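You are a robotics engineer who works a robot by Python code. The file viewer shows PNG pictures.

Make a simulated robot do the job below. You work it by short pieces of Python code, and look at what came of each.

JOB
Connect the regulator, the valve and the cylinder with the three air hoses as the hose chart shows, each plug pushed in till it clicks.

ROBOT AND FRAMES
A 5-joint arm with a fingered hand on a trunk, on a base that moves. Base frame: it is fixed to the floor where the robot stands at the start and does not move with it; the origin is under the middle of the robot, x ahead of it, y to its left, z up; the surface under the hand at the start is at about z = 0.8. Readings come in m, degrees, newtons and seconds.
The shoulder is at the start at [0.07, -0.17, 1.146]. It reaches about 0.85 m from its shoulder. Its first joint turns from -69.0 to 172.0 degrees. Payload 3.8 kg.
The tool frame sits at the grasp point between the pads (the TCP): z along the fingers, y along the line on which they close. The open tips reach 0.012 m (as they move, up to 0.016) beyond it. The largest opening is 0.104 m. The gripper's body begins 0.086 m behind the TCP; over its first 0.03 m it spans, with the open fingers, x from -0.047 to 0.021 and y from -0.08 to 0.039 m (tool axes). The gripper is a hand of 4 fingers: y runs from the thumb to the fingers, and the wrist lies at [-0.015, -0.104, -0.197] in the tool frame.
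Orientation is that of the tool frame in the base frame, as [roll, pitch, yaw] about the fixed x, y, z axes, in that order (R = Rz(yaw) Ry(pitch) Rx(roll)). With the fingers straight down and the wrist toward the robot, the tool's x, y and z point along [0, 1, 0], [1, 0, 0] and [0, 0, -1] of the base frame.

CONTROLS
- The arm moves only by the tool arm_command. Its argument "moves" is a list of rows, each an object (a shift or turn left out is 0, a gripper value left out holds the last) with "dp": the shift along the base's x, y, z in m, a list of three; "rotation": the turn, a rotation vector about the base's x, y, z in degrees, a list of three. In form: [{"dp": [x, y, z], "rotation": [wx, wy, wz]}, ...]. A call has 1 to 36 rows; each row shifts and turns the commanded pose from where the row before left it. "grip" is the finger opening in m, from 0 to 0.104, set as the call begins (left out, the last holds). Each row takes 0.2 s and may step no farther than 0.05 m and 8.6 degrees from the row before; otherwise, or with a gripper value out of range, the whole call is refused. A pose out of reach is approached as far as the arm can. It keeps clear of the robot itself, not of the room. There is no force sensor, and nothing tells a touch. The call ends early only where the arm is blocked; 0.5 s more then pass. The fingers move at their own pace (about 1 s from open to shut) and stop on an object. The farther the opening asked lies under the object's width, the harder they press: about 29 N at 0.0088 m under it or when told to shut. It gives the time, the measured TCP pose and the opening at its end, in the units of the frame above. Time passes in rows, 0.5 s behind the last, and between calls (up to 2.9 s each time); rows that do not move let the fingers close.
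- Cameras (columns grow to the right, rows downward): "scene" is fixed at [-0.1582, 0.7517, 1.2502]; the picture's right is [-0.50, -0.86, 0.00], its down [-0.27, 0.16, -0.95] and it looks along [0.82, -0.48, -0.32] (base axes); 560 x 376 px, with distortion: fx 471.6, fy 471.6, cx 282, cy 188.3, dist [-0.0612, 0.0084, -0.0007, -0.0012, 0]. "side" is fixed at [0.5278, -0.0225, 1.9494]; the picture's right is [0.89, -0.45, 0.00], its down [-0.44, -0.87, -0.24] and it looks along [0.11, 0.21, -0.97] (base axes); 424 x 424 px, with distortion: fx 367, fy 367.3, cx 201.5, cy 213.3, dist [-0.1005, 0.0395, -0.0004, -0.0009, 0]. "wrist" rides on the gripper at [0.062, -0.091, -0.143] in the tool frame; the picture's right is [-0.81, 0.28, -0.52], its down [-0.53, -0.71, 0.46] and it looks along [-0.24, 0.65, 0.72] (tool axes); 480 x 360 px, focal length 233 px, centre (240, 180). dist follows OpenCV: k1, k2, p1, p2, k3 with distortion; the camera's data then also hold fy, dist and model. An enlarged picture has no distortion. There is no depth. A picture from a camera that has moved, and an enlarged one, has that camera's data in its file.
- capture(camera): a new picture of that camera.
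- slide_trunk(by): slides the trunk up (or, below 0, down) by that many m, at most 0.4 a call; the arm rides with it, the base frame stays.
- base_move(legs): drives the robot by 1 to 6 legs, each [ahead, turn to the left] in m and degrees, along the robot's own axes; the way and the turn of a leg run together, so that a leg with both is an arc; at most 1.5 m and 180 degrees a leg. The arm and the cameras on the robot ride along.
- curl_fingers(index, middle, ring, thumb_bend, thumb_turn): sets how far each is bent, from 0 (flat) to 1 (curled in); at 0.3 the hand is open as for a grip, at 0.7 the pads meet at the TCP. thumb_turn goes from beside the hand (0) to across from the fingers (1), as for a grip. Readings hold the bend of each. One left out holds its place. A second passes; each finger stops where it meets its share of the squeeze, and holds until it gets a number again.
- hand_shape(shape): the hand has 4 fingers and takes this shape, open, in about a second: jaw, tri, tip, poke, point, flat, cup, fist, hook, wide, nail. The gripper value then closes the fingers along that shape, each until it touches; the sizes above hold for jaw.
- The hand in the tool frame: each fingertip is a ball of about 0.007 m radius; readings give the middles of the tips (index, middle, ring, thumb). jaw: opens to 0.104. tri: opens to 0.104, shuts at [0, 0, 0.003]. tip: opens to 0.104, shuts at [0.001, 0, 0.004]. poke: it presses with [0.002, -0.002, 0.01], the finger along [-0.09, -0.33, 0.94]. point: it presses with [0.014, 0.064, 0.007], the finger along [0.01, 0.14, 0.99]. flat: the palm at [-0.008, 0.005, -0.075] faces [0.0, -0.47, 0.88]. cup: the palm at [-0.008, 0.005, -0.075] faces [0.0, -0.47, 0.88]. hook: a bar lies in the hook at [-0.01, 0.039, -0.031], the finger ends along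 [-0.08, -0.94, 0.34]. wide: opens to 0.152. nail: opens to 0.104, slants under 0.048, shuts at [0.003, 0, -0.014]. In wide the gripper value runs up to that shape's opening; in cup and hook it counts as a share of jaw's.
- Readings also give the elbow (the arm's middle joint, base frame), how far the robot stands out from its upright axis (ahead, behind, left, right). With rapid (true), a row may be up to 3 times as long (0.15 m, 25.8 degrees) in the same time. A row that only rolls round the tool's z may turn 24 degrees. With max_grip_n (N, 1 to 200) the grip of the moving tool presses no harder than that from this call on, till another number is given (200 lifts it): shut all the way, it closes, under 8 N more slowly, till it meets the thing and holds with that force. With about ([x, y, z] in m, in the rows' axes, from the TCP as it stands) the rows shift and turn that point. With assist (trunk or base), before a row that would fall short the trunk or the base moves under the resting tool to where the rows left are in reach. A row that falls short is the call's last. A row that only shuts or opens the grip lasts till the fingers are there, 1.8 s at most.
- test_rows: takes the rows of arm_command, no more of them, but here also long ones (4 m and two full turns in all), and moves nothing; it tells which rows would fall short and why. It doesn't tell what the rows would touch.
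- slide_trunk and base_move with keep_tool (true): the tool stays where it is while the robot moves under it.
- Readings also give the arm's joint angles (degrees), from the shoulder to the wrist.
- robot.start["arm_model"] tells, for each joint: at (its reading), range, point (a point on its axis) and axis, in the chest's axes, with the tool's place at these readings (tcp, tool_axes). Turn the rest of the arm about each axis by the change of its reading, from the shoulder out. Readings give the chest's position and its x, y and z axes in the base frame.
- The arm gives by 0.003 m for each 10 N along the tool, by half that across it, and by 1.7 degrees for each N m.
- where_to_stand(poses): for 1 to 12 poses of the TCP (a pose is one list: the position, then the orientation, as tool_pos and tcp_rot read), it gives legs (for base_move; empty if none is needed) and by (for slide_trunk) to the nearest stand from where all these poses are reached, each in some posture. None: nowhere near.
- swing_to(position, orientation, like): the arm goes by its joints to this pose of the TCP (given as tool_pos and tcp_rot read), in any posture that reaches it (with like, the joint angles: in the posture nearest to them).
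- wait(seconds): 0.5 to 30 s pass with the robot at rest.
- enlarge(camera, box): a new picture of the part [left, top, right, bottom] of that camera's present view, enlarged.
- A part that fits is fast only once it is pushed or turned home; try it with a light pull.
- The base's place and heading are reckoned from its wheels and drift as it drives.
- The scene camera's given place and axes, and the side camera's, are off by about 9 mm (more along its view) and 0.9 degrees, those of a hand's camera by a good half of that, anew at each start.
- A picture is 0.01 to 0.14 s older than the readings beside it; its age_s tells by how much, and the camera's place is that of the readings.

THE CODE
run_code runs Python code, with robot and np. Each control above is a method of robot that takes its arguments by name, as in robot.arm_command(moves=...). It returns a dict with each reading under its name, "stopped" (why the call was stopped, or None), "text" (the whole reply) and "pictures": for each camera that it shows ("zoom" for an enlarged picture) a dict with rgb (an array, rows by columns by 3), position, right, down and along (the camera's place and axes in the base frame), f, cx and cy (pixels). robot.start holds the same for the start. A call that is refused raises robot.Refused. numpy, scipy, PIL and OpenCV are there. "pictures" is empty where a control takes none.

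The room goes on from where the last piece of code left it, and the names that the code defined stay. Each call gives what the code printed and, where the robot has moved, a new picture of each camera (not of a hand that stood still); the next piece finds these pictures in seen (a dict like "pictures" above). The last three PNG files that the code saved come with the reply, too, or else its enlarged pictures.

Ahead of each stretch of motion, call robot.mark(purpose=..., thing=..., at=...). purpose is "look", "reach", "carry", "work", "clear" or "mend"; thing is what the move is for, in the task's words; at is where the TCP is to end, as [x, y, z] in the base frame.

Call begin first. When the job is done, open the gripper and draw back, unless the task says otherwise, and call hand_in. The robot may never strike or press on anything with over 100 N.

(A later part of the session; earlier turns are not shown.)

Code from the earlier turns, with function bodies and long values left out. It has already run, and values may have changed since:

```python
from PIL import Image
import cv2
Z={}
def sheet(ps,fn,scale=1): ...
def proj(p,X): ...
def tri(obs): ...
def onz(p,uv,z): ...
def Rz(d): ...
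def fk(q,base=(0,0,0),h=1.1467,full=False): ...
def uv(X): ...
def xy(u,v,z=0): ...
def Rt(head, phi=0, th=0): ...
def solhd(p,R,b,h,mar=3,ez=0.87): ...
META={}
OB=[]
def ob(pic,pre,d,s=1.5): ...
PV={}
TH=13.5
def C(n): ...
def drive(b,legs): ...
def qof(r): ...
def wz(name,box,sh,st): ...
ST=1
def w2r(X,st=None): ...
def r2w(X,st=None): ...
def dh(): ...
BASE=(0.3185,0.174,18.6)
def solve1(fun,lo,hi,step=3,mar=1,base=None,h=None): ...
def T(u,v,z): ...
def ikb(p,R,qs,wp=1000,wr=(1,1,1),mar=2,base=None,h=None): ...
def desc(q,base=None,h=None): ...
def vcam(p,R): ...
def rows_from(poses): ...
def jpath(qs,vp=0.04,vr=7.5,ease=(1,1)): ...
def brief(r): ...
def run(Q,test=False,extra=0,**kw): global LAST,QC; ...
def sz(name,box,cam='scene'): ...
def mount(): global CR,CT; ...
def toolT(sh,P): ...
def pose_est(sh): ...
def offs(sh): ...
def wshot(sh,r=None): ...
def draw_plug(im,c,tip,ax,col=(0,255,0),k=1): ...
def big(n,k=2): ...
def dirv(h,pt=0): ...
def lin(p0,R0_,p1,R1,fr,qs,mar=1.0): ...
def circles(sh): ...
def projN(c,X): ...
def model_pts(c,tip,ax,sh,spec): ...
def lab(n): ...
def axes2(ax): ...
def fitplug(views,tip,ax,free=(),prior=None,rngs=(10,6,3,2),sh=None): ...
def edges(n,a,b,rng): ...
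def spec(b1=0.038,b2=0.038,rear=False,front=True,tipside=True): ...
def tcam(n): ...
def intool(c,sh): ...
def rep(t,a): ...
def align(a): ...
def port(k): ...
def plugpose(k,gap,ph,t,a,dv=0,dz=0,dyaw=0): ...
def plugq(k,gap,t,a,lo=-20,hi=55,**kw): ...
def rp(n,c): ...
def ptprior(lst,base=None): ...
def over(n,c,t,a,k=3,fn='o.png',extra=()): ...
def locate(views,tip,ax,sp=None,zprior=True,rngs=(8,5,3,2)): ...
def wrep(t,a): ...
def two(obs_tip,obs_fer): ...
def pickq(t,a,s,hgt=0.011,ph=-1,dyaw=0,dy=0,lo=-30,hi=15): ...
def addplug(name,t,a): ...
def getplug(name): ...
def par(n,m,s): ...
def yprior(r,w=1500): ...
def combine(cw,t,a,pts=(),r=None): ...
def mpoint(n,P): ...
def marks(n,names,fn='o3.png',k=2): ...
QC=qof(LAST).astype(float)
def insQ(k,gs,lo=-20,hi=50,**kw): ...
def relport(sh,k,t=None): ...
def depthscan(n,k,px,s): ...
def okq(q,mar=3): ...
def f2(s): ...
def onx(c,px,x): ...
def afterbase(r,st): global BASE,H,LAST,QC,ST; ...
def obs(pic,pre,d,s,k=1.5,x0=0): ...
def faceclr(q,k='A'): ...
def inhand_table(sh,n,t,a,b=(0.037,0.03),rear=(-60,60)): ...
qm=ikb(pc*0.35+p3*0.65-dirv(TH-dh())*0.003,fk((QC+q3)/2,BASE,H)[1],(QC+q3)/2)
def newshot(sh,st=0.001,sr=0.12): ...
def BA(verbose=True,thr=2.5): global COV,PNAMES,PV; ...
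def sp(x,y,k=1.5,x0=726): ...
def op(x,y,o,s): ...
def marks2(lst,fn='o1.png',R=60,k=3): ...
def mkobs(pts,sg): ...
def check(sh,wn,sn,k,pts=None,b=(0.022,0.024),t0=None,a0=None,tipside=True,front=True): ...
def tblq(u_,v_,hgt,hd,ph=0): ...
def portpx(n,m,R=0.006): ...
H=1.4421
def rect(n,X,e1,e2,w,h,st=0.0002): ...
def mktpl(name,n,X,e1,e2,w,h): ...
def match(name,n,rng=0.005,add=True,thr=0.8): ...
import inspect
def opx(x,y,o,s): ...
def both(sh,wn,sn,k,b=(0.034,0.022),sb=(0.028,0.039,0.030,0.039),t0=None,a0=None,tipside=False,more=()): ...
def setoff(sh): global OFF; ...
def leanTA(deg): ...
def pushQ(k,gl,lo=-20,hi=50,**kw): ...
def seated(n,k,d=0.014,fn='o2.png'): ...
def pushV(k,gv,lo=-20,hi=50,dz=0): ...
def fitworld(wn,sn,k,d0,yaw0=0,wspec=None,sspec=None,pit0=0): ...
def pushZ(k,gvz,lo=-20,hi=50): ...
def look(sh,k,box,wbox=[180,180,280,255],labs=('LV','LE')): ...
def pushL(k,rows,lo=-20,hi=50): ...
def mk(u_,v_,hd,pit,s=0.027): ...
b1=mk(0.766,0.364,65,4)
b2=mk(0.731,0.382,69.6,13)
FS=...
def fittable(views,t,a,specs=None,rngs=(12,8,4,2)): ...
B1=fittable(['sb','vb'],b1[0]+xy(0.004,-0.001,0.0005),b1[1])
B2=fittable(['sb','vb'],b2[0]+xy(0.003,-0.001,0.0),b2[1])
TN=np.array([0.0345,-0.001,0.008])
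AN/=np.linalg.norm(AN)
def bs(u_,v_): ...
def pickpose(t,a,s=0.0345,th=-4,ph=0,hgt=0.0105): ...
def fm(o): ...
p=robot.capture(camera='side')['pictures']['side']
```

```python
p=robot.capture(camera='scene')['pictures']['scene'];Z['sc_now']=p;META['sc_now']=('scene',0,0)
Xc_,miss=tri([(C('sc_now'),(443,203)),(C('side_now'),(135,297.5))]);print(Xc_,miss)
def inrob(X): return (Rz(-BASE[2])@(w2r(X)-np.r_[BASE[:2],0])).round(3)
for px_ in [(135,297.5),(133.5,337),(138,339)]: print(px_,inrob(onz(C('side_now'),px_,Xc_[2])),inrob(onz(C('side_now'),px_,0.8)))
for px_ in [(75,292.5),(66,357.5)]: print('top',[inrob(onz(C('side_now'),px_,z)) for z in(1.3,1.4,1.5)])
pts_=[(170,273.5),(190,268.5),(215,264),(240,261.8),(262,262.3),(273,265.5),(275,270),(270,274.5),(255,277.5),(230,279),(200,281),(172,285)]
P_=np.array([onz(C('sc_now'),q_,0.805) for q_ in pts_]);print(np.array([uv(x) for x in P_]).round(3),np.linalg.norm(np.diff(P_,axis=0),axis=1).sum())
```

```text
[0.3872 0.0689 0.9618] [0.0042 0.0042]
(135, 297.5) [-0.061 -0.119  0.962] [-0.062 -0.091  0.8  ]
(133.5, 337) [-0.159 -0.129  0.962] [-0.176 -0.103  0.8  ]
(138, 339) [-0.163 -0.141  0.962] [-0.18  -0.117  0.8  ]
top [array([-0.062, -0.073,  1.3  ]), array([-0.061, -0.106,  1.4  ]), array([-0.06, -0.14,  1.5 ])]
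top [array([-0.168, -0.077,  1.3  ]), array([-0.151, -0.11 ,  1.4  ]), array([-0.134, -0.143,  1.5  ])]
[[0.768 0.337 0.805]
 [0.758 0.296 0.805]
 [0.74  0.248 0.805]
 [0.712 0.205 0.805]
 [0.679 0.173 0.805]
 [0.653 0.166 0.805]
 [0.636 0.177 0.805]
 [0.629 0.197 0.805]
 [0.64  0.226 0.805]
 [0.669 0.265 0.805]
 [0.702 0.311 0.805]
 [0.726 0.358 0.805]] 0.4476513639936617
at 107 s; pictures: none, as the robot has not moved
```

```python
def fm(o): return [(round(float(d+dh()-TH)),q.astype(int).tolist()) for d,q,e in o]
B2g=mk(0.72,0.21,85,6)
for b in [(0.25,0.0),(0.25,0.05),(0.29,0.04)]:
    for h in (1.33,1.38):
        print(b,h,'pick',fm(solhd(*pickpose(*B1),bs(*b),h)),'REAR',fm(solhd(*plugpose('REAR',-0.027,8,TN,AN),bs(*b),h)),'pick2',fm(solhd(*pickpose(*B2g),bs(*b),h)),'B',fm(solhd(*plugpose('B',0.02,8,TN,AN),bs(*b),h)))
K1=mk(0.740,0.517,61.5,5);K2g=mk(0.70,0.48,70,8)
for b in [(0.25,0.1),(0.25,0.17),(0.29,0.1),(0.29,0.17)]:
    for h in (1.33,1.38):
        print(b,h,'pick',fm(solhd(*pickpose(*K1),bs(*b),h)),'P',fm(solhd(*plugpose('P',0.02,8,TN,AN),bs(*b),h)),'pick2',fm(solhd(*pickpose(*K2g),bs(*b),h)),'OUT',fm(solhd(*plugpose('OUT',-0.027,8,TN,AN),bs(*b),h)))
```

```text
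(0.25, 0.0) 1.33 pick [(89, [0, 36, 84, -95, 112])] REAR [(29, [22, 31, 67, -97, 108])] pick2 [(85, [-35, 44, 113, -83, 116])] B []
(0.25, 0.0) 1.38 pick [(92, [-1, 35, 74, -86, 115])] REAR [(31, [21, 31, 57, -87, 111])] pick2 [(96, [-44, 44, 103, -73, 131])] B [(45, [13, 26, 73, -103, 128])]
(0.25, 0.05) 1.33 pick [(85, [-5, 36, 91, -96, 112])] REAR [(25, [24, 32, 63, -93, 104])] pick2 [(86, [-47, 50, 116, -78, 127])] B [(39, [14, 27, 83, -111, 122])]
(0.25, 0.05) 1.38 pick [(89, [-8, 35, 82, -87, 116])] REAR [(28, [23, 32, 52, -83, 106])] pick2 [] B [(40, [12, 27, 74, -101, 125])]
(0.29, 0.04) 1.33 pick [(89, [-9, 35, 96, -100, 117])] REAR [(23, [17, 30, 75, -99, 106])] pick2 [] B []
(0.29, 0.04) 1.38 pick [(93, [-11, 34, 87, -91, 121])] REAR [(26, [16, 30, 66, -90, 109])] pick2 [] B [(41, [6, 25, 84, -106, 128])]
(0.25, 0.1) 1.33 pick [(95, [5, 35, 77, -98, 116])] P [] pick2 [(95, [-6, 35, 93, -100, 116])] OUT [(67, [39, 29, 39, -101, 137])]
(0.25, 0.1) 1.38 pick [(98, [5, 34, 67, -89, 120])] P [(45, [13, 26, 73, -103, 128])] pick2 [(99, [-8, 34, 84, -91, 120])] OUT [(72, [43, 32, 17, -84, 138])]
(0.25, 0.17) 1.33 pick [(90, [-3, 35, 89, -101, 117])] P [(37, [13, 28, 83, -110, 121])] pick2 [(91, [-16, 36, 103, -100, 119])] OUT [(60, [32, 28, 52, -105, 134])]
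(0.25, 0.17) 1.38 pick [(93, [-5, 34, 80, -91, 121])] P [(39, [12, 27, 74, -101, 123])] pick2 [(96, [-18, 35, 94, -91, 124])] OUT [(63, [33, 28, 39, -94, 136])]
(0.29, 0.1) 1.33 pick [(97, [2, 34, 83, -103, 120])] P [] pick2 [(99, [-10, 34, 98, -104, 121])] OUT [(65, [32, 26, 54, -109, 140])]
(0.29, 0.1) 1.38 pick [(100, [1, 33, 73, -94, 124])] P [(45, [7, 25, 83, -107, 131])] pick2 [(102, [-12, 33, 89, -95, 125])] OUT [(67, [34, 25, 40, -98, 142])]
(0.29, 0.17) 1.33 pick [(93, [-7, 33, 95, -105, 122])] P [] pick2 [(96, [-20, 35, 108, -104, 125])] OUT []
(0.29, 0.17) 1.38 pick [(96, [-9, 32, 86, -96, 126])] P [(38, [6, 26, 84, -104, 126])] pick2 [(100, [-23, 33, 99, -94, 129])] OUT [(61, [26, 25, 54, -102, 139])]
at 107 s; pictures: none, as the robot has not moved
```

```python
pc,Rc=fk(QC,BASE,H)
def near(u_,v_,z,R,qs): return ikb(T(u_,v_,z),R,qs,wr=(.3,.3,.3))
q1=near(0.877,0.028,0.868,Rc,QC);q2=near(0.83,0.03,0.965,Rc,q1)
Q=[QC,QC]+list(jpath([QC,q1,q2],vp=0.04,vr=6))
for q in Q: print(desc(q),min(faceclr(q)))
e=drive(BASE,[[-0.138,0],[0,45.5]]);print(uv(r2w(np.r_[e[:2],0])),e[2]+dh()-TH)
print(desc(q2,e,1.36))
print(fm(solhd(*pickpose(*B1),e[:2],1.36)),fm(solhd(*plugpose('REAR',-0.027,8,TN,AN),e[:2],1.36)),fm(solhd(*pickpose(*B2g),e[:2],1.36)),fm(solhd(*plugpose('B',0.02,8,TN,AN),e[:2],1.36)))
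```

```text
q [  0.1  24.4  77.3 -97.3 137.3] uvz [0.8822 0.0273 0.845 ] head -5.9 th -5.3 phi 6.3 10.5
q [  0.1  24.4  77.3 -97.3 137.3] uvz [0.8822 0.0273 0.845 ] head -5.9 th -5.3 phi 6.3 10.5
q [  0.1  24.4  77.3 -97.3 137.3] uvz [0.8822 0.0273 0.845 ] head -5.9 th -5.3 phi 6.3 10.5
q [  -0.7   24.8   80.2 -100.   137.5] uvz [0.8796 0.0274 0.8561] head -5.8 th -5.4 phi 5.7 13.2
q [  -2.7   25.6   86.9 -104.   138.1] uvz [0.8752 0.0291 0.8783] head -5.2 th -6.6 phi 5.5 18.3
q [  -6.5   27.    97.  -108.6  139.6] uvz [0.8646 0.0296 0.9089] head -4.0 th -9.0 phi 5.8 29.2
q [ -11.1   28.5  107.2 -111.8  141.8] uvz [0.8489 0.0287 0.9373] head -2.6 th -11.9 phi 6.7 44.1
q [ -14.7   29.5  114.3 -112.9  143.7] uvz [0.8363 0.0291 0.9561] head -1.3 th -14.3 phi 8.0 56.0
q [ -16.5   30.   117.7 -113.   144.6] uvz [0.83   0.03   0.9648] head -0.7 th -15.4 phi 8.9 61.8
[0.2505 0.0059 0.    ] 89.87907400230326
q [ -16.5   30.   117.7 -113.   144.6] uvz [0.6392 0.2981 0.8826] head 44.8 th -15.4 phi 8.9
[(91, [-2, 35, 79, -90, 114])] [(30, [21, 31, 61, -91, 109])] [(92, [-42, 45, 108, -77, 126])] [(43, [14, 26, 77, -107, 127])]
at 107 s; pictures: none, as the robot has not moved
```

```python
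robot.mark(purpose='clear',thing='red hose plug in valve port A',at=[float(v) for v in fk(q2,BASE,H)[0]])
r=run(Q,grip=0.027,max_grip_n=12)
sz('s50',[222,185,267,215]);seated('s50','A')
G=B1[0]-B1[1]*0.0345
robot.mark(purpose='reach',thing='blue hose plug',at=[float(G[0]),float(G[1]),0.812])
r=robot.base_move(legs=[[-0.138,0],[0,46.5]]);print(r['stopped'],r['robot x, y, heading'])
r=robot.slide_trunk(by=-0.082)
afterbase(r,4);print(desc(QC))
wshot(50);sheet([Z['W50']],'c.png',2)
```

```text
t 109.6 stopped None pos [0.803, 0.2056, 0.9643] rot [-171.2, -15.6, 11.9] open 0.0281 q [ -17.    30.2  117.7 -112.5  144.7] chest [0.3174, 0.1749, 1.4433] [-0.895, 0.045]
   tips [[0.0096, 0.0197, 0.0034], [-0.0096, 0.0206, 0.0025], [-0.0253, -0.0074, -0.0552], [0.0002, -0.0209, 0.0025]] [0.6, 0.6, 0.95, 0.59, 1.0]
   aim [0.8013 0.2069 0.9648] q [ -16.5   30.   117.7 -113.   144.6] err mm [ 1.7 -1.3 -0.5] rot err [-0.1 -0.2  0.3]
overlay origin 143.66666666666666 121.0 scale 3.0518819938962363
None [0.2409, 0.0572, 101.4]
t 114.3 stopped None pos [0.5644, 0.4237, 0.8829] rot [-171.0, -15.4, 56.6] open 0.0281 q [ -16.8   30.1  117.5 -112.6  144.6] chest [0.2412, 0.0602, 1.3614] [-0.813, 0.127]
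   tips [[0.0096, 0.0197, 0.0034], [-0.0096, 0.0206, 0.0025], [-0.0253, -0.0074, -0.0552], [0.0002, -0.0209, 0.0025]] [0.6, 0.6, 0.95, 0.59, 1.0]
[0.2409, 0.0572, 101.3] [[-0.1985, 0.9801, 0.0], [-0.9801, -0.1985, 0.0], [0.0, 0.0, 1.0]]
BASE (0.2412, 0.0602, 101.44926690536447) 1.3614 FK-read [-0.1045 -0.4012 -0.5345]
q [ -16.8   30.1  117.5 -112.6  144.6] uvz [0.6444 0.2918 0.8824] head 44.3 th -15.4 phi 8.8
at 114 s; pictures: scene, wrist, side, o2.png, c.png
```

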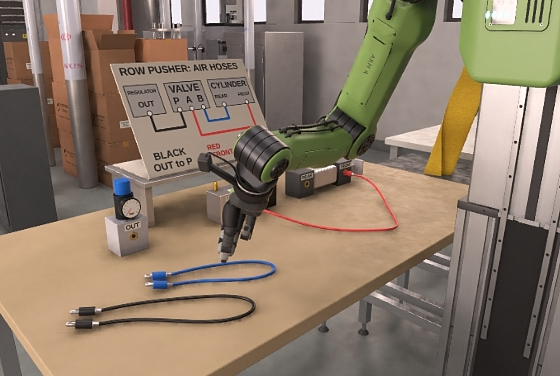

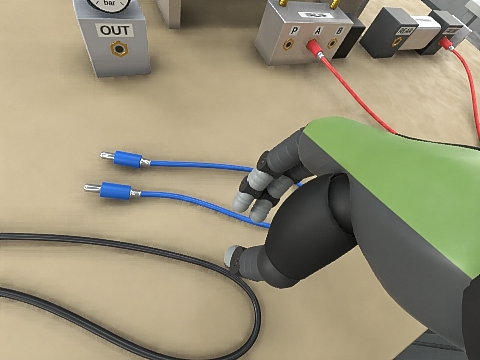

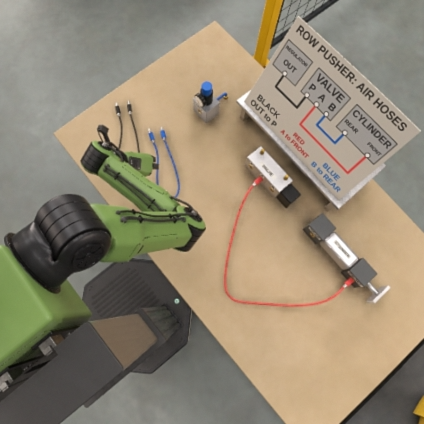

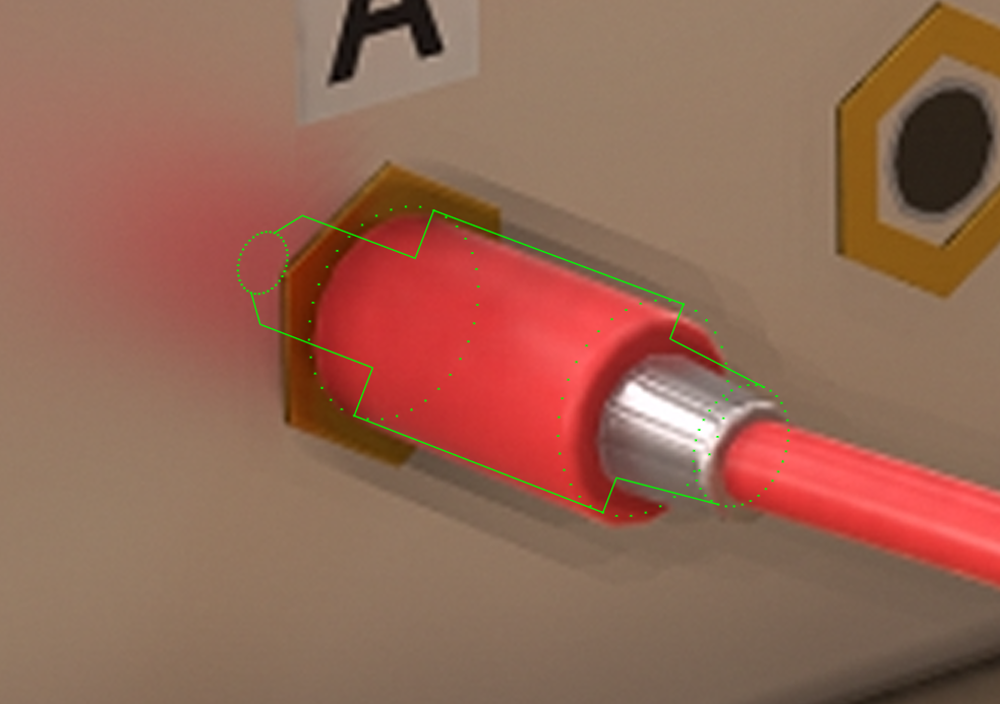

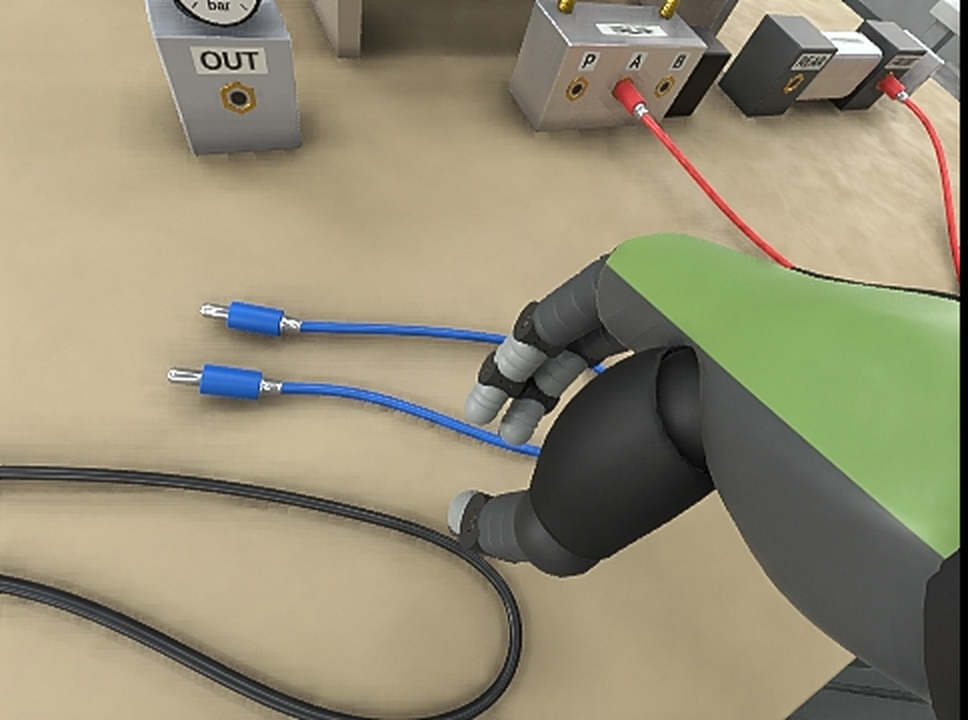

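```python
wz('w50o',[80,10,160,70],50,ST);wz('w50v',[270,10,350,70],50,ST);wz('w50c',[380,10,460,70],50,ST);wz('w50b',[75,135,165,202.5],50,ST)
ims=[]
for n,ms in(('w50o',['reg:OUT']),('w50v',['val:P','val:B']),('w50c',['cyl:R:port'])):
    im=big(n,1).copy()
    for m in ms:
        p=proj(C(n),mpoint(m,PV));print(n,m,p.round(1));cv2.drawMarker(im,tuple(p.round().astype(int).tolist()),(0,255,0),cv2.MARKER_CROSS,10,1)
    ims.append(im)
sheet(ims,'c.png')
im=big('w50b',2)
for t_,a_ in(B1,B2): draw_plug(im,C('w50b'),t_,a_,k=2)
Image.fromarray(im).save('d.png')
```

```text
w50o reg:OUT [183.8 259.9]
w50v val:P [ 78.7 216.3]
w50v val:B [343.6 205. ]
w50c cyl:R:port [ 72.  189.2]
at 114 s; pictures: c.png, d.png
```

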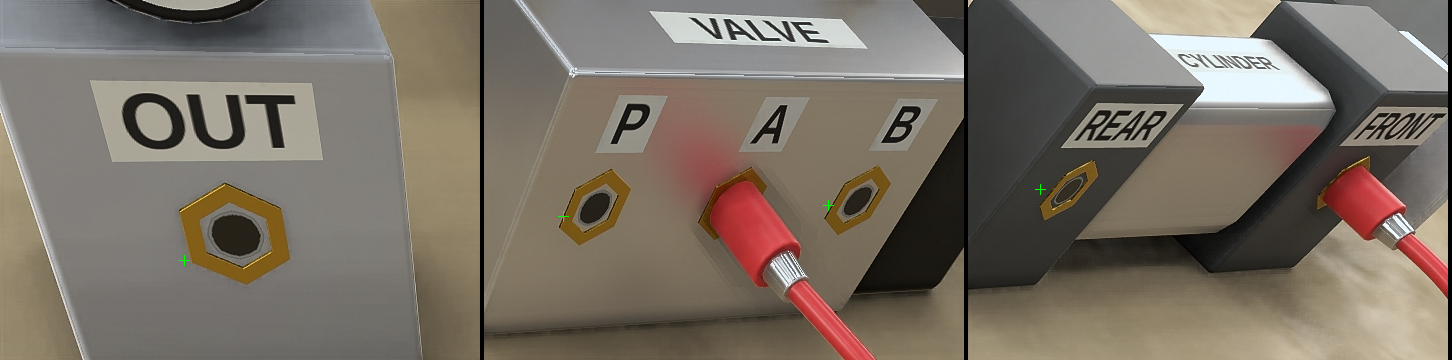

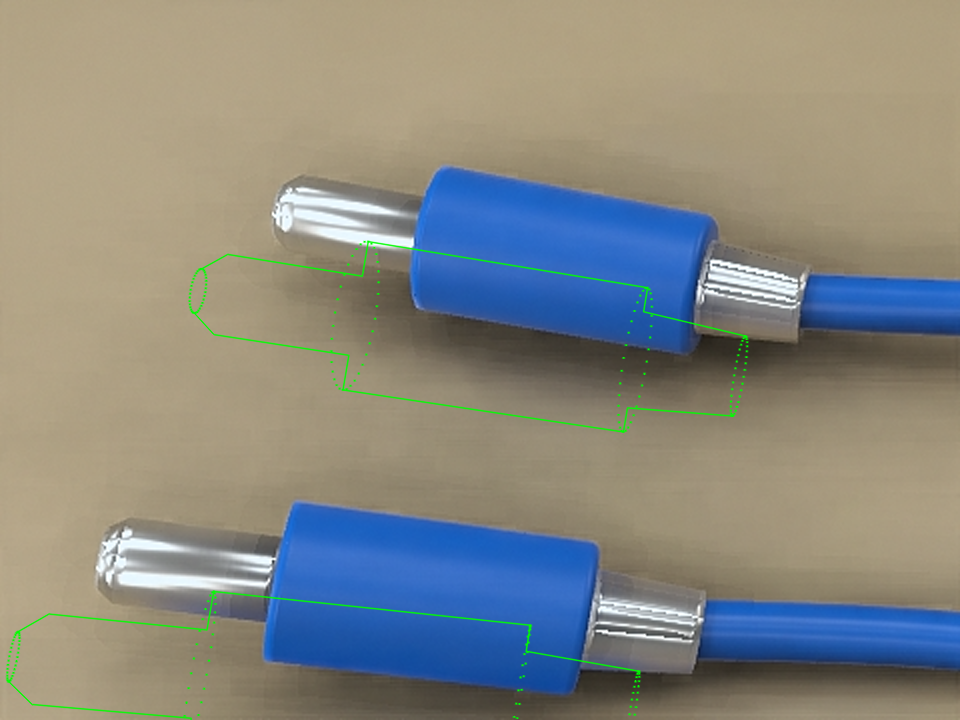

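```python
n0=len(OB)
ob('w50o','',{'reg:OUT':(235.5,234.5)},0.8);ob('w50v','',{'val:P':(594.5-484,206.5),'val:B':(859-484,200.5)},0.8);ob('w50c','',{'cyl:R:port':(1069.5-968,190.5)},0.8)
BA();print([round(PV[f'st4_{k}'],4) for k in 'xya'])
del OB[n0:]
for n,m in(('w50o','reg:OUT'),('w50v','val:P'),('w50v','val:B'),('w50c','cyl:R:port')): OB.append((n,m,portpx(n,m),0.7))
BA();print([round(PV[f'st4_{k}'],4) for k in 'xya'],offs(50))
im=big('w50b',2)
for t_,a_ in(B1,B2): draw_plug(im,C('w50b'),t_,a_,k=2)
Image.fromarray(im).save('d.png')
```

```text
cost 180.2 n 594
[np.float64(0.0025), np.float64(0.004), np.float64(2.1766)]
w50o reg:OUT score 4.71 offset mm -0.0 -0.2 r 4.4 [235.8 235.3]
w50v val:P score 4.37 offset mm -0.0 -0.2 r 4.6 [110.6 207.8]
w50v val:B score 4.17 offset mm 0.2 -0.2 r 4.6 [373.3 200.8]
w50c cyl:R:port score 3.38 offset mm 1.0 -0.0 r 4.4 [100.1 190.5]
cost 177.1 n 594
[np.float64(0.0021), np.float64(0.0049), np.float64(2.1009)] (array([-0.0004, -0.0014,  0.0003]), array([0.077 , 0.0934, 0.0183]))
at 114 s; pictures: d.png
```

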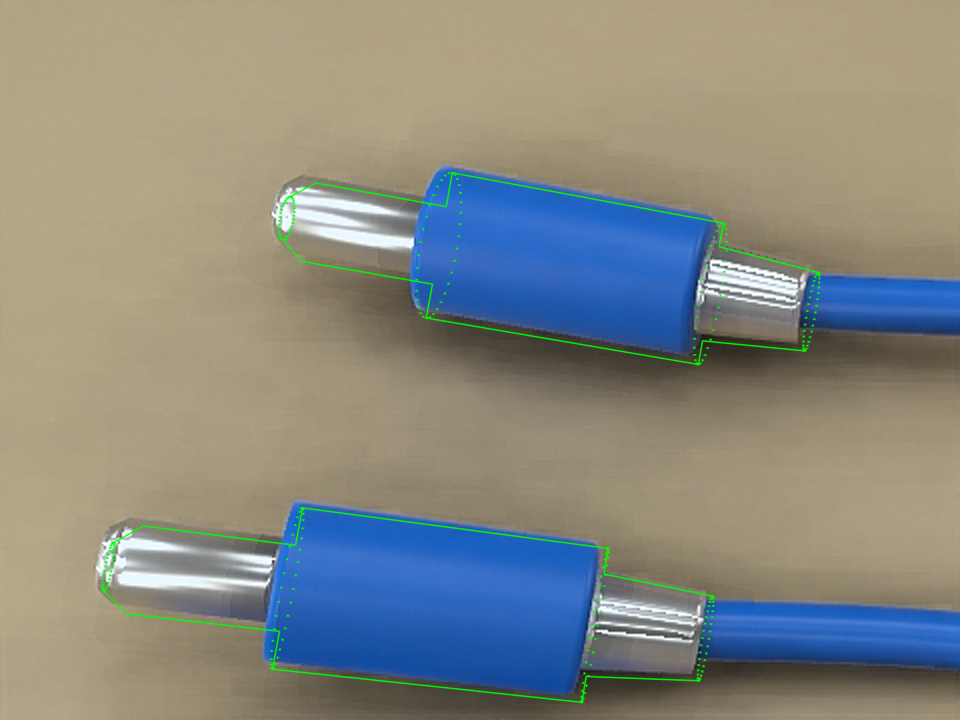

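```python
WSP=[('side','rb',1,0.016,0.038,12),('side','rb',-1,0.016,0.038,12),('side','rt',1,0.003,0.011,5),('side','rt',-1,0.003,0.011,5),('arc',5,-60,60,8),('arc',3,100,130,4)]
B1=fittable(['sb','vb','w50b'],*B1,specs=[FS,FS,WSP],rngs=(8,4,2))
OFF=np.array([-0.0002,-0.0007,0.0])
for ph in(-3,0,3):
    q=pickq(*B1,0.0345,hgt=0.0105,ph=ph);print(desc(q))
qh=pickq(*B1,0.0345,hgt=0.030,ph=0);qm=pickq(*B1,0.045,hgt=0.055,ph=0,dyaw=-3)
Q=jpath([QC,qm,qh],vp=0.04,vr=7)
for q in Q: print(desc(q))
```

```text
median res px 0.57
tip uvz [0.7812 0.3852 0.8102] head 64.8 pitch 4.5
body centre [0.7697 0.3608 0.8081] height 0.0071
Traceback (most recent call last):
  File "code142", line 5, in <module>
    q=pickq(*B1,0.0345,hgt=0.0105,ph=ph);print(desc(q))
                                               ~~~~^^^
  File "code22", line 8, in desc
    p,R=fk(q,BASE if base is None else base,H if h is None else h);x=R[:,0];y=R[:,1]
        ~~^^^^^^^^^^^^^^^^^^^^^^^^^^^^^^^^^^^^^^^^^^^^^^^^^^^^^^^^
  File "code10", line 14, in fk
    Ri=rod(AX[i],np.radians(q[i]-q0[i])); t=t+R@(PT[i]-Ri@PT[i]); R=R@Ri
                            ~^^^
TypeError: 'NoneType' object is not subscriptable
at 114 s; pictures: fit.png
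```

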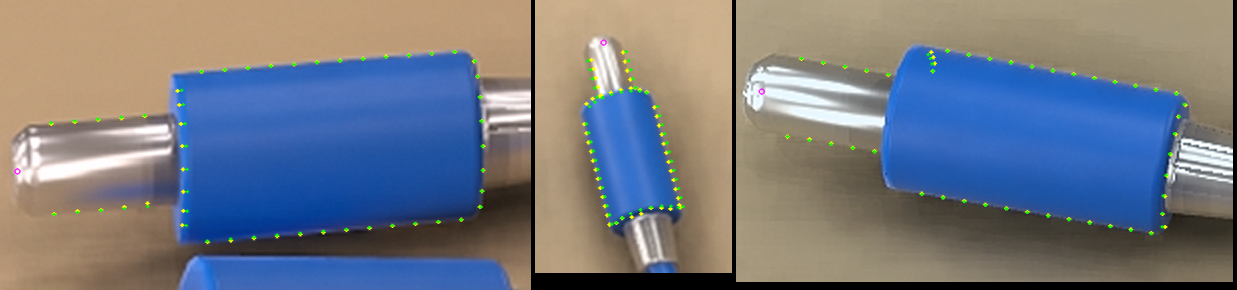

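```python
def pickq2(t,a,s=0.0345,hgt=0.0105,th=-4,dyaw=0,dy=0):
    G=t-a*s;hk=np.degrees(np.arctan2(a[1],a[0]))-dh()+dyaw
    pk=w2r(np.r_[G[:2],PV['z0']+hgt])-OFF+Rt(hk)[:,1]*dy
    s_=solve1(lambda ph:(pk,Rt(hk,ph,th)),-30,30);return s_[0][1] if s_ else None
print(uv(r2w(np.r_[BASE[:2],0])),BASE[2]+dh()-TH)
for th in(-8,-4,0):
    for hg in (0.0105,0.03): print(desc(pickq2(*B1,hgt=hg,th=th)))
```

```text
[0.2517 0.0065 0.    ] 90.0502120482295
q [ -3.9  35.4  81.6 -87.  117.6] uvz [0.767  0.3546 0.8116] head 64.6 th -8.0 phi 1.2
q [ -4.5  36.6  85.5 -91.  117.6] uvz [0.767  0.3545 0.8311] head 64.8 th -8.0 phi -0.1
q [ -1.1  34.8  78.9 -89.7 113.6] uvz [0.767  0.3546 0.8116] head 64.7 th -4.0 phi 0.6
q [ -1.7  36.   82.9 -93.7 113.6] uvz [0.767  0.3545 0.8311] head 64.8 th -4.0 phi -0.7
q [  1.8  34.3  75.9 -92.1 109.7] uvz [0.767  0.3546 0.8116] head 64.8 th -0.0 phi 0.3
q [  1.1  35.4  79.9 -96.1 109.7] uvz [0.767  0.3546 0.8311] head 64.8 th -0.0 phi -1.0
at 114 s; pictures: none, as the robot has not moved
```

```python
qh=pickq2(*B1,hgt=0.030,th=-6.5);qm=pickq2(*B1,s=0.05,hgt=0.05,th=-8,dyaw=-3)
Q=jpath([QC,qm,qh],vp=0.04,vr=7)
for q in Q: print(desc(q))
robot.mark(purpose='reach',thing='blue hose plug',at=[float(v) for v in r2w(fk(pickq2(*B1,th=-6.5),BASE,H)[0])])
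r=run(Q)
wshot(51)
p=np.array([proj(C('W51'),B1[0]-B1[1]*s) for s in(0,0.05)]);c=p.mean(0);wz('w51',[int(c[0]-50),int(c[1]-37),int(c[0]+50),int(c[1]+38)],51,ST)
sz('s51',[128,246,188,291])
over('w51',C('w51'),*B1,k=2,fn='o1.png');sheet([Z['s51']],'c.png',1.5)
```

```text
q [ -16.8   30.1  117.5 -112.6  144.6] uvz [0.6402 0.2986 0.8824] head 45.2 th -15.4 phi 8.8
q [ -16.3   31.6  115.9 -112.3  142.7] uvz [0.6537 0.2999 0.8828] head 47.1 th -15.2 phi 6.8
q [ -14.9   34.1  112.  -110.8  138.6] uvz [0.6805 0.3054 0.8818] head 50.8 th -14.3 phi 3.2
q [ -12.1   36.6  104.6 -106.7  131.8] uvz [0.7167 0.3183 0.8744] head 55.7 th -12.2 phi -0.3
q [  -8.2   37.6   95.4 -100.5  124.1] uvz [0.7489 0.3344 0.859 ] head 60.3 th -9.3 phi -1.9
q [ -5.   37.2  88.  -95.1 118.5] uvz [0.7655 0.3468 0.8423] head 63.4 th -7.2 phi -1.5
q [ -3.5  36.3  84.6 -92.  116.1] uvz [0.767  0.3545 0.8311] head 64.8 th -6.5 phi -0.4
t 116.0 stopped None pos [0.6768, 0.5036, 0.8311] rot [179.6, -6.5, 76.2] open 0.0281 q [ -3.3  36.3  84.5 -92.1 116. ] chest [0.2415, 0.0603, 1.3614] [-0.813, 0.127]
   tips [[0.0096, 0.0197, 0.0034], [-0.0096, 0.0206, 0.0025], [-0.0253, -0.0074, -0.0552], [0.0002, -0.0209, 0.0025]] [0.6, 0.6, 0.95, 0.59, 1.0]
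   aim [0.6775 0.5032 0.8311] q [ -3.5  36.3  84.6 -92.  116.1] err mm [-0.7  0.4  0. ] rot err [-0. -0. -0.]
overlay origin 7.0 5.0 scale 2.1390374331550803
at 116 s; pictures: scene, wrist, side, o1.png, c.png
```

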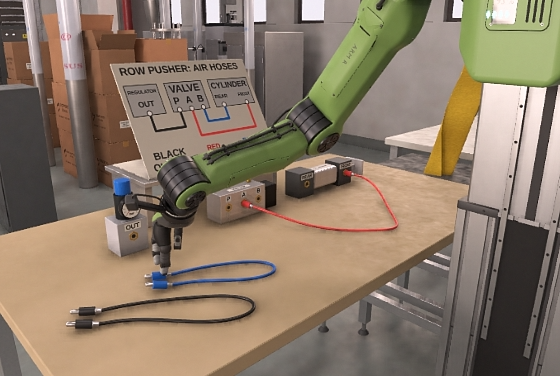

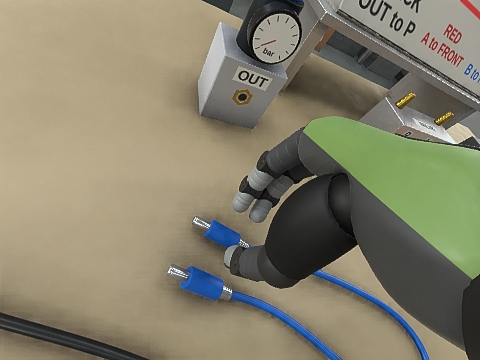

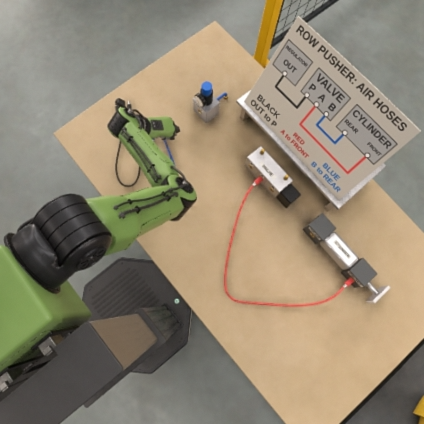

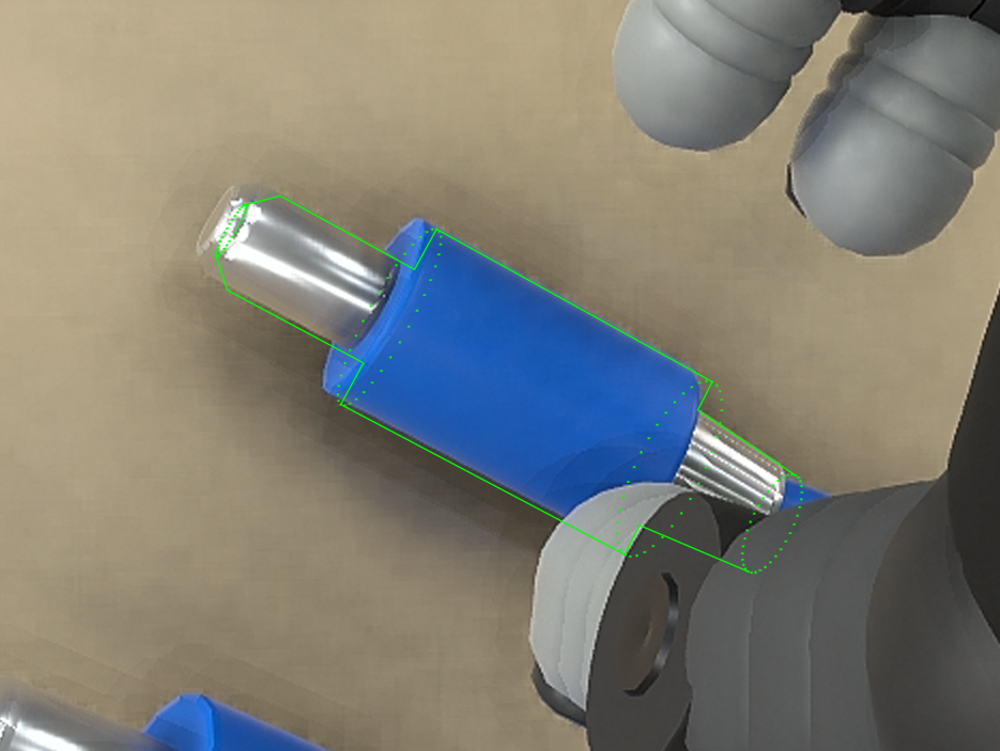

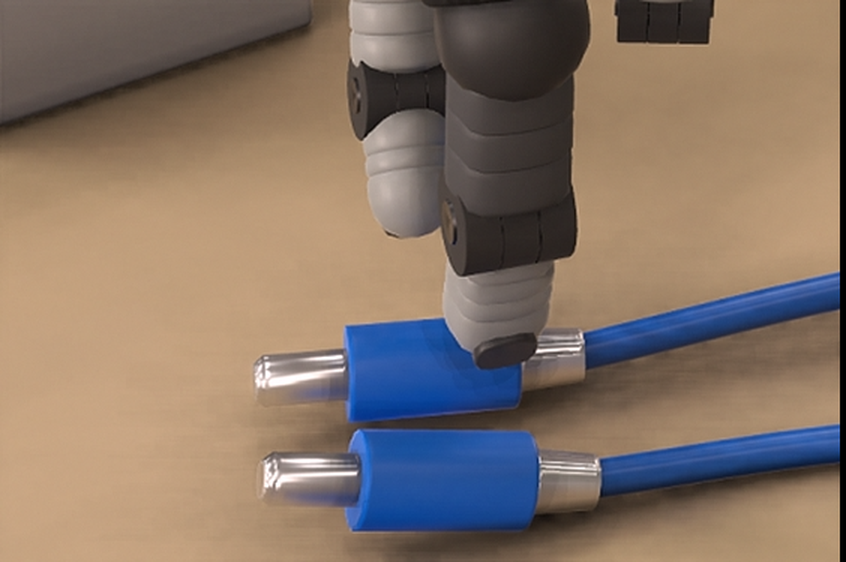

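```python
wz('w51o',[205,65,285,125],51,ST);OB.append(('w51o','reg:OUT',portpx('w51o','reg:OUT'),0.7));BA();print(offs(51))
tt,aa=inhand_table(51,'w51',*B1,b=(0.038,0.032),rear=(20,70))
def offfromplug(tt,aa,t,a,w=1.0):
    """OFF so that the plug seen in the tool frame lies where it is known in the world"""
    pc,Rc=fk(QC,BASE,H);d=w2r(t-a*0.027)-(pc+Rc@(tt-aa*0.027));return d
d=offfromplug(tt,aa,*B1);print(d*1000)
```

```text
w51o reg:OUT score 4.59 offset mm 0.8 0.6 r 4.4 [224.5 193.3]
cost 177.3 n 596
(array([-0.0005, -0.0013, -0.0001]), array([-0.0244,  0.0019, -0.0684]))
tip in tool mm [32.85 -0.08 24.63] axis [ 0.9994 -0.0007  0.0355] yaw -0.0 pitch(z) 2.0 at x=0: [ 0.   -0.06 23.46]
median res px 0.21
tip in tool mm [33.97 -0.17 24.73] axis [ 0.9994 -0.      0.0355] yaw -0.0 pitch(z) 2.0 at x=0: [ 0.   -0.17 23.52]
body rear x -0.006004000164001398 TCP height 0.029947291013126542
[-0.6159 -2.4337 -0.1366]
at 116 s; pictures: fit.png
```

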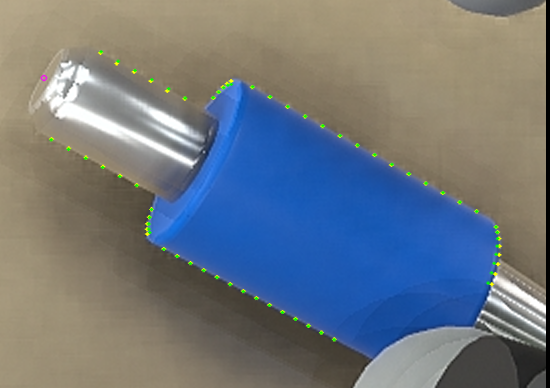

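```python
OFF=np.array([-0.0006,-0.0022,0.0])
qg=pickq2(*B1,s=0.0348,hgt=0.0103,th=-6.5);print(desc(qg))
r=run(jpath([QC,qg],vp=0.008,vr=5,ease=(0,1)),grip=0.023)
wshot(52);wz('w52',[180,180,280,255],52,ST);sz('s52',[128,246,188,291])
tt,aa=inhand_table(52,'w52',*B1,b=(0.038,0.030),rear=(20,70));sheet([Z['s52']],'c.png',1.5)
```

```text
q [ -2.6  35.1  80.2 -87.9 115.9] uvz [0.7676 0.3557 0.8114] head 64.7 th -6.5 phi 1.0
t 117.2 stopped None pos [0.6785, 0.5034, 0.8122] rot [-179.0, -6.7, 76.0] open 0.0252 q [ -2.5  35.2  80.4 -88.  116. ] chest [0.2411, 0.0598, 1.3615] [-0.813, 0.127]
   tips [[0.0085, 0.0197, 0.0043], [-0.0089, 0.0179, 0.0027], [-0.0253, -0.0074, -0.0552], [-0.0001, -0.019, 0.0037]] [0.61, 0.62, 0.95, 0.61, 1.0]
   aim [0.6782 0.5047 0.8114] q [ -2.6  35.1  80.2 -87.9 115.9] err mm [ 0.3 -1.3  0.8] rot err [ 0.2 -0.1 -0.1]
tip in tool mm [32.87 -0.07  5.27] axis [ 0.9992 -0.001   0.0378] yaw -0.1 pitch(z) 2.2 at x=0: [ 0.   -0.04  4.03]
median res px 0.3
tip in tool mm [32.82 -1.24  5.41] axis [ 0.9993 -0.0042  0.0382] yaw -0.2 pitch(z) 2.2 at x=0: [ 0.   -1.1   4.15]
body rear x -0.007153831922597102 TCP height 0.010639184324928164
at 117 s; pictures: scene, wrist, side, fit.png, c.png
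```

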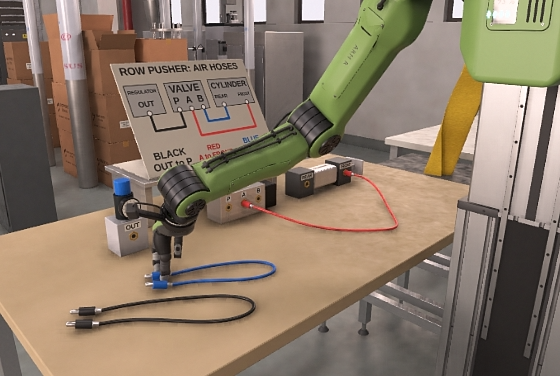

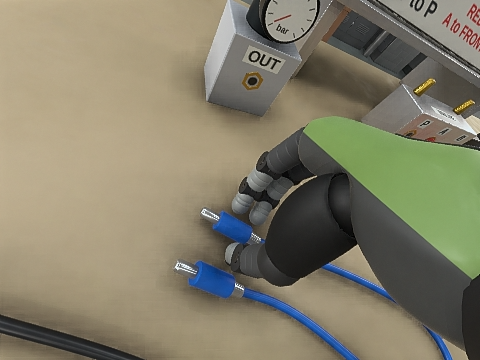

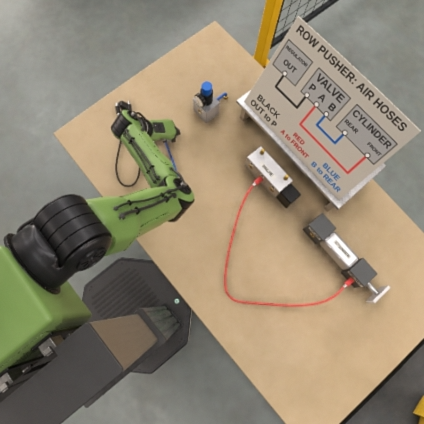

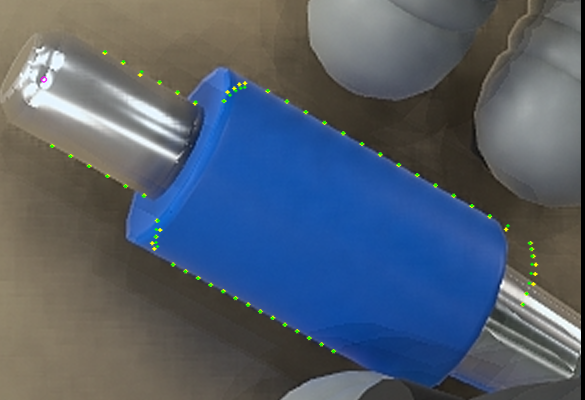

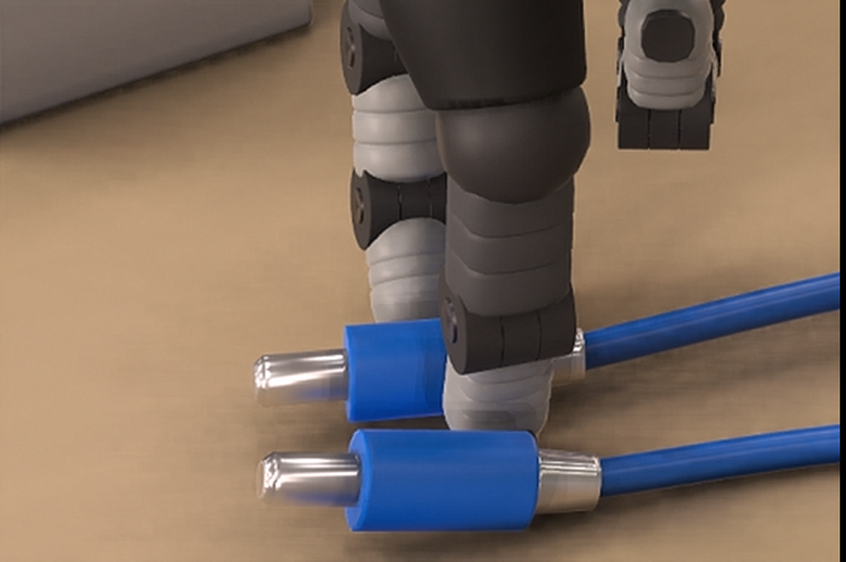

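```python
r=robot.arm_command(moves=[dict(dp=[0,0,0])],grip=0,max_grip_n=12);LAST=r;brief(r)
wshot(53);wz('w53',[180,180,280,255],53,ST);sz('s53',[128,246,188,291])
t,a,_=fitplug([('w53',tcam('w53'),spec(0.036,0.028,rear=(30,60)))],np.array([0.035,-0.0005,0.0055]),aa,prior=yprior(LAST));rep(t,a)
sheet([Z['w53'],Z['s53']],'c.png',1.3)
```

```text
t 118.3 stopped None pos [0.6787, 0.5033, 0.8125] rot [-179.0, -6.7, 76.1] open 0.0116 q [ -2.6  35.2  80.4 -88.1 115.9] chest [0.241, 0.0596, 1.3611] [-0.813, 0.127]
   tips [[0.0086, 0.0126, 0.004], [-0.0085, 0.0099, 0.0033], [-0.0253, -0.0074, -0.0552], [-0.0001, -0.015, 0.0028]] [0.65, 0.68, 0.95, 0.65, 1.0]
median res px 0.24
tip in tool mm [35.79 -1.43  7.3 ] axis [ 0.9941 -0.0408  0.1004] yaw -2.3 pitch(z) 5.8 at x=0: [0.   0.04 3.69]
at 119 s; pictures: scene, wrist, side, fit.png, c.png
```

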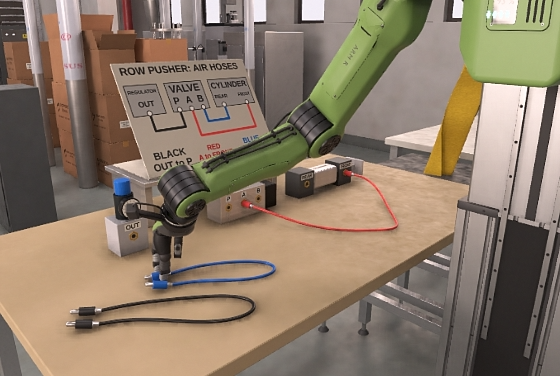

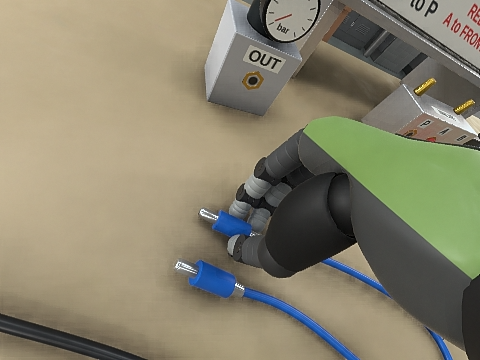

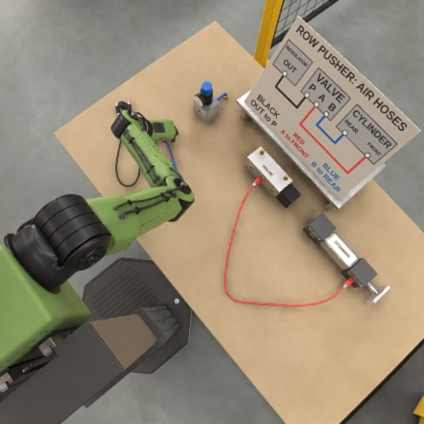

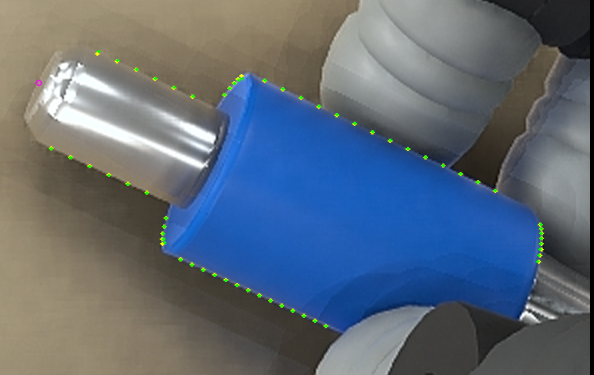

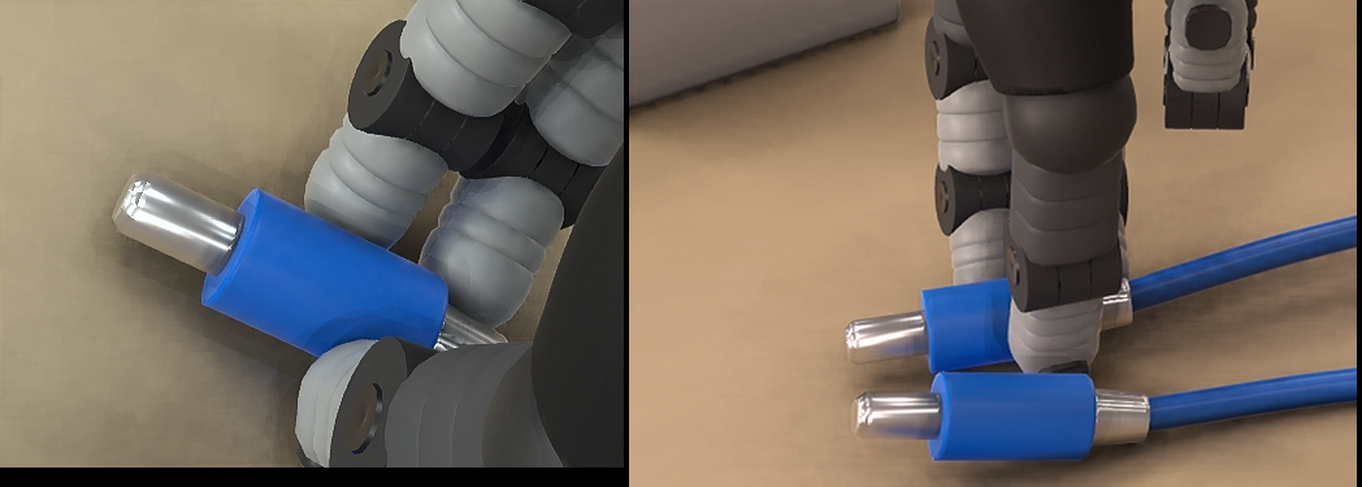

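```python
TIP,AXP=t,a
print([(ph,fm(solhd(*plugpose('REAR',-0.027,ph,TIP,AXP),BASE[:2],H))) for ph in(5,10,15)])
pc,Rc=fk(QC,BASE,H)
q1=near(0.765,0.354,0.835,Rc,QC);q2=near(0.725,0.305,0.875,Rc,q1)
Q=jpath([QC,q1,q2],vp=0.03,vr=6)
for q in Q: print(desc(q))
for d in(-15,-30,-45,-61): print(desc(q2,drive(BASE,[[0,d]])))
```

```text
[(5, [(32, [18, 33, 62, -91, 113])]), (10, [(28, [22, 29, 60, -90, 109])]), (15, [(22, [27, 25, 57, -87, 105])])]
q [ -2.6  35.1  80.2 -87.9 115.9] uvz [0.7676 0.3557 0.8114] head 64.7 th -6.5 phi 1.0
q [ -2.9  35.6  82.1 -89.7 116. ] uvz [0.7675 0.3557 0.8201] head 64.7 th -6.6 phi 0.4
q [ -4.1  36.6  86.4 -93.3 116.6] uvz [0.7642 0.3537 0.8371] head 64.8 th -6.8 phi -0.6
q [ -7.1  37.8  93.5 -98.1 118.3] uvz [0.7534 0.343  0.8566] head 65.1 th -7.2 phi -1.9
q [ -10.9   38.6  100.  -101.8  120.7] uvz [0.7402 0.3254 0.8683] head 65.2 th -7.4 phi -2.9
q [ -13.8   38.9  104.  -103.7  122.5] uvz [0.7301 0.3119 0.8732] head 65.3 th -7.5 phi -3.2
q [ -15.2   39.   105.9 -104.5  123.4] uvz [0.725 0.305 0.875] head 65.3 th -7.5 phi -3.3
q [ -15.2   39.   105.9 -104.5  123.4] uvz [0.7861 0.1723 0.875 ] head 50.3 th -7.5 phi -3.3
q [ -15.2   39.   105.9 -104.5  123.4] uvz [0.8109 0.0282 0.875 ] head 35.3 th -7.5 phi -3.3
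q [ -15.2   39.   105.9 -104.5  123.4] uvz [ 0.7974 -0.1173  0.875 ] head 20.3 th -7.5 phi -3.3
q [ -15.2   39.   105.9 -104.5  123.4] uvz [ 0.7422 -0.2631  0.875 ] head 4.3 th -7.5 phi -3.3
at 119 s; pictures: none, as the robot has not moved
```

```python
XR=port('REAR')[0]
robot.mark(purpose='carry',thing='blue hose plug to cylinder port REAR',at=[float(XR[0]-0.04),float(XR[1]-0.01),0.845])
r=run(Q)
wshot(54);wz('w54',[180,180,280,255],54,ST)
t,a,_=fitplug([('w54',tcam('w54'),spec(0.036,0.028,rear=(30,60)))],TIP,AXP,prior=yprior(LAST));rep(t,a)
```

```text
t 120.4 stopped None pos [0.6448, 0.446, 0.8748] rot [176.9, -7.6, 76.5] open 0.01 q [ -15.1   38.8  105.9 -104.5  123.5] chest [0.2424, 0.059, 1.3616] [-0.813, 0.127]
   tips [[0.0084, 0.0121, 0.0047], [-0.0083, 0.0115, 0.0022], [-0.025, -0.0044, -0.0645], [0.0004, -0.0128, 0.0026]] [0.66, 0.68, 1.0, 0.66, 1.0]
   aim [0.6464 0.4466 0.875 ] q [ -15.2   39.   105.9 -104.5  123.4] err mm [-1.6 -0.6 -0.2] rot err [ 0.1  0.1 -0.2]
median res px 0.21
tip in tool mm [35.44 -1.3   7.24] axis [ 0.9941 -0.0619  0.0896] yaw -3.6 pitch(z) 5.1 at x=0: [0.   0.9  4.04]
at 120 s; pictures: scene, wrist, side, fit.png
```

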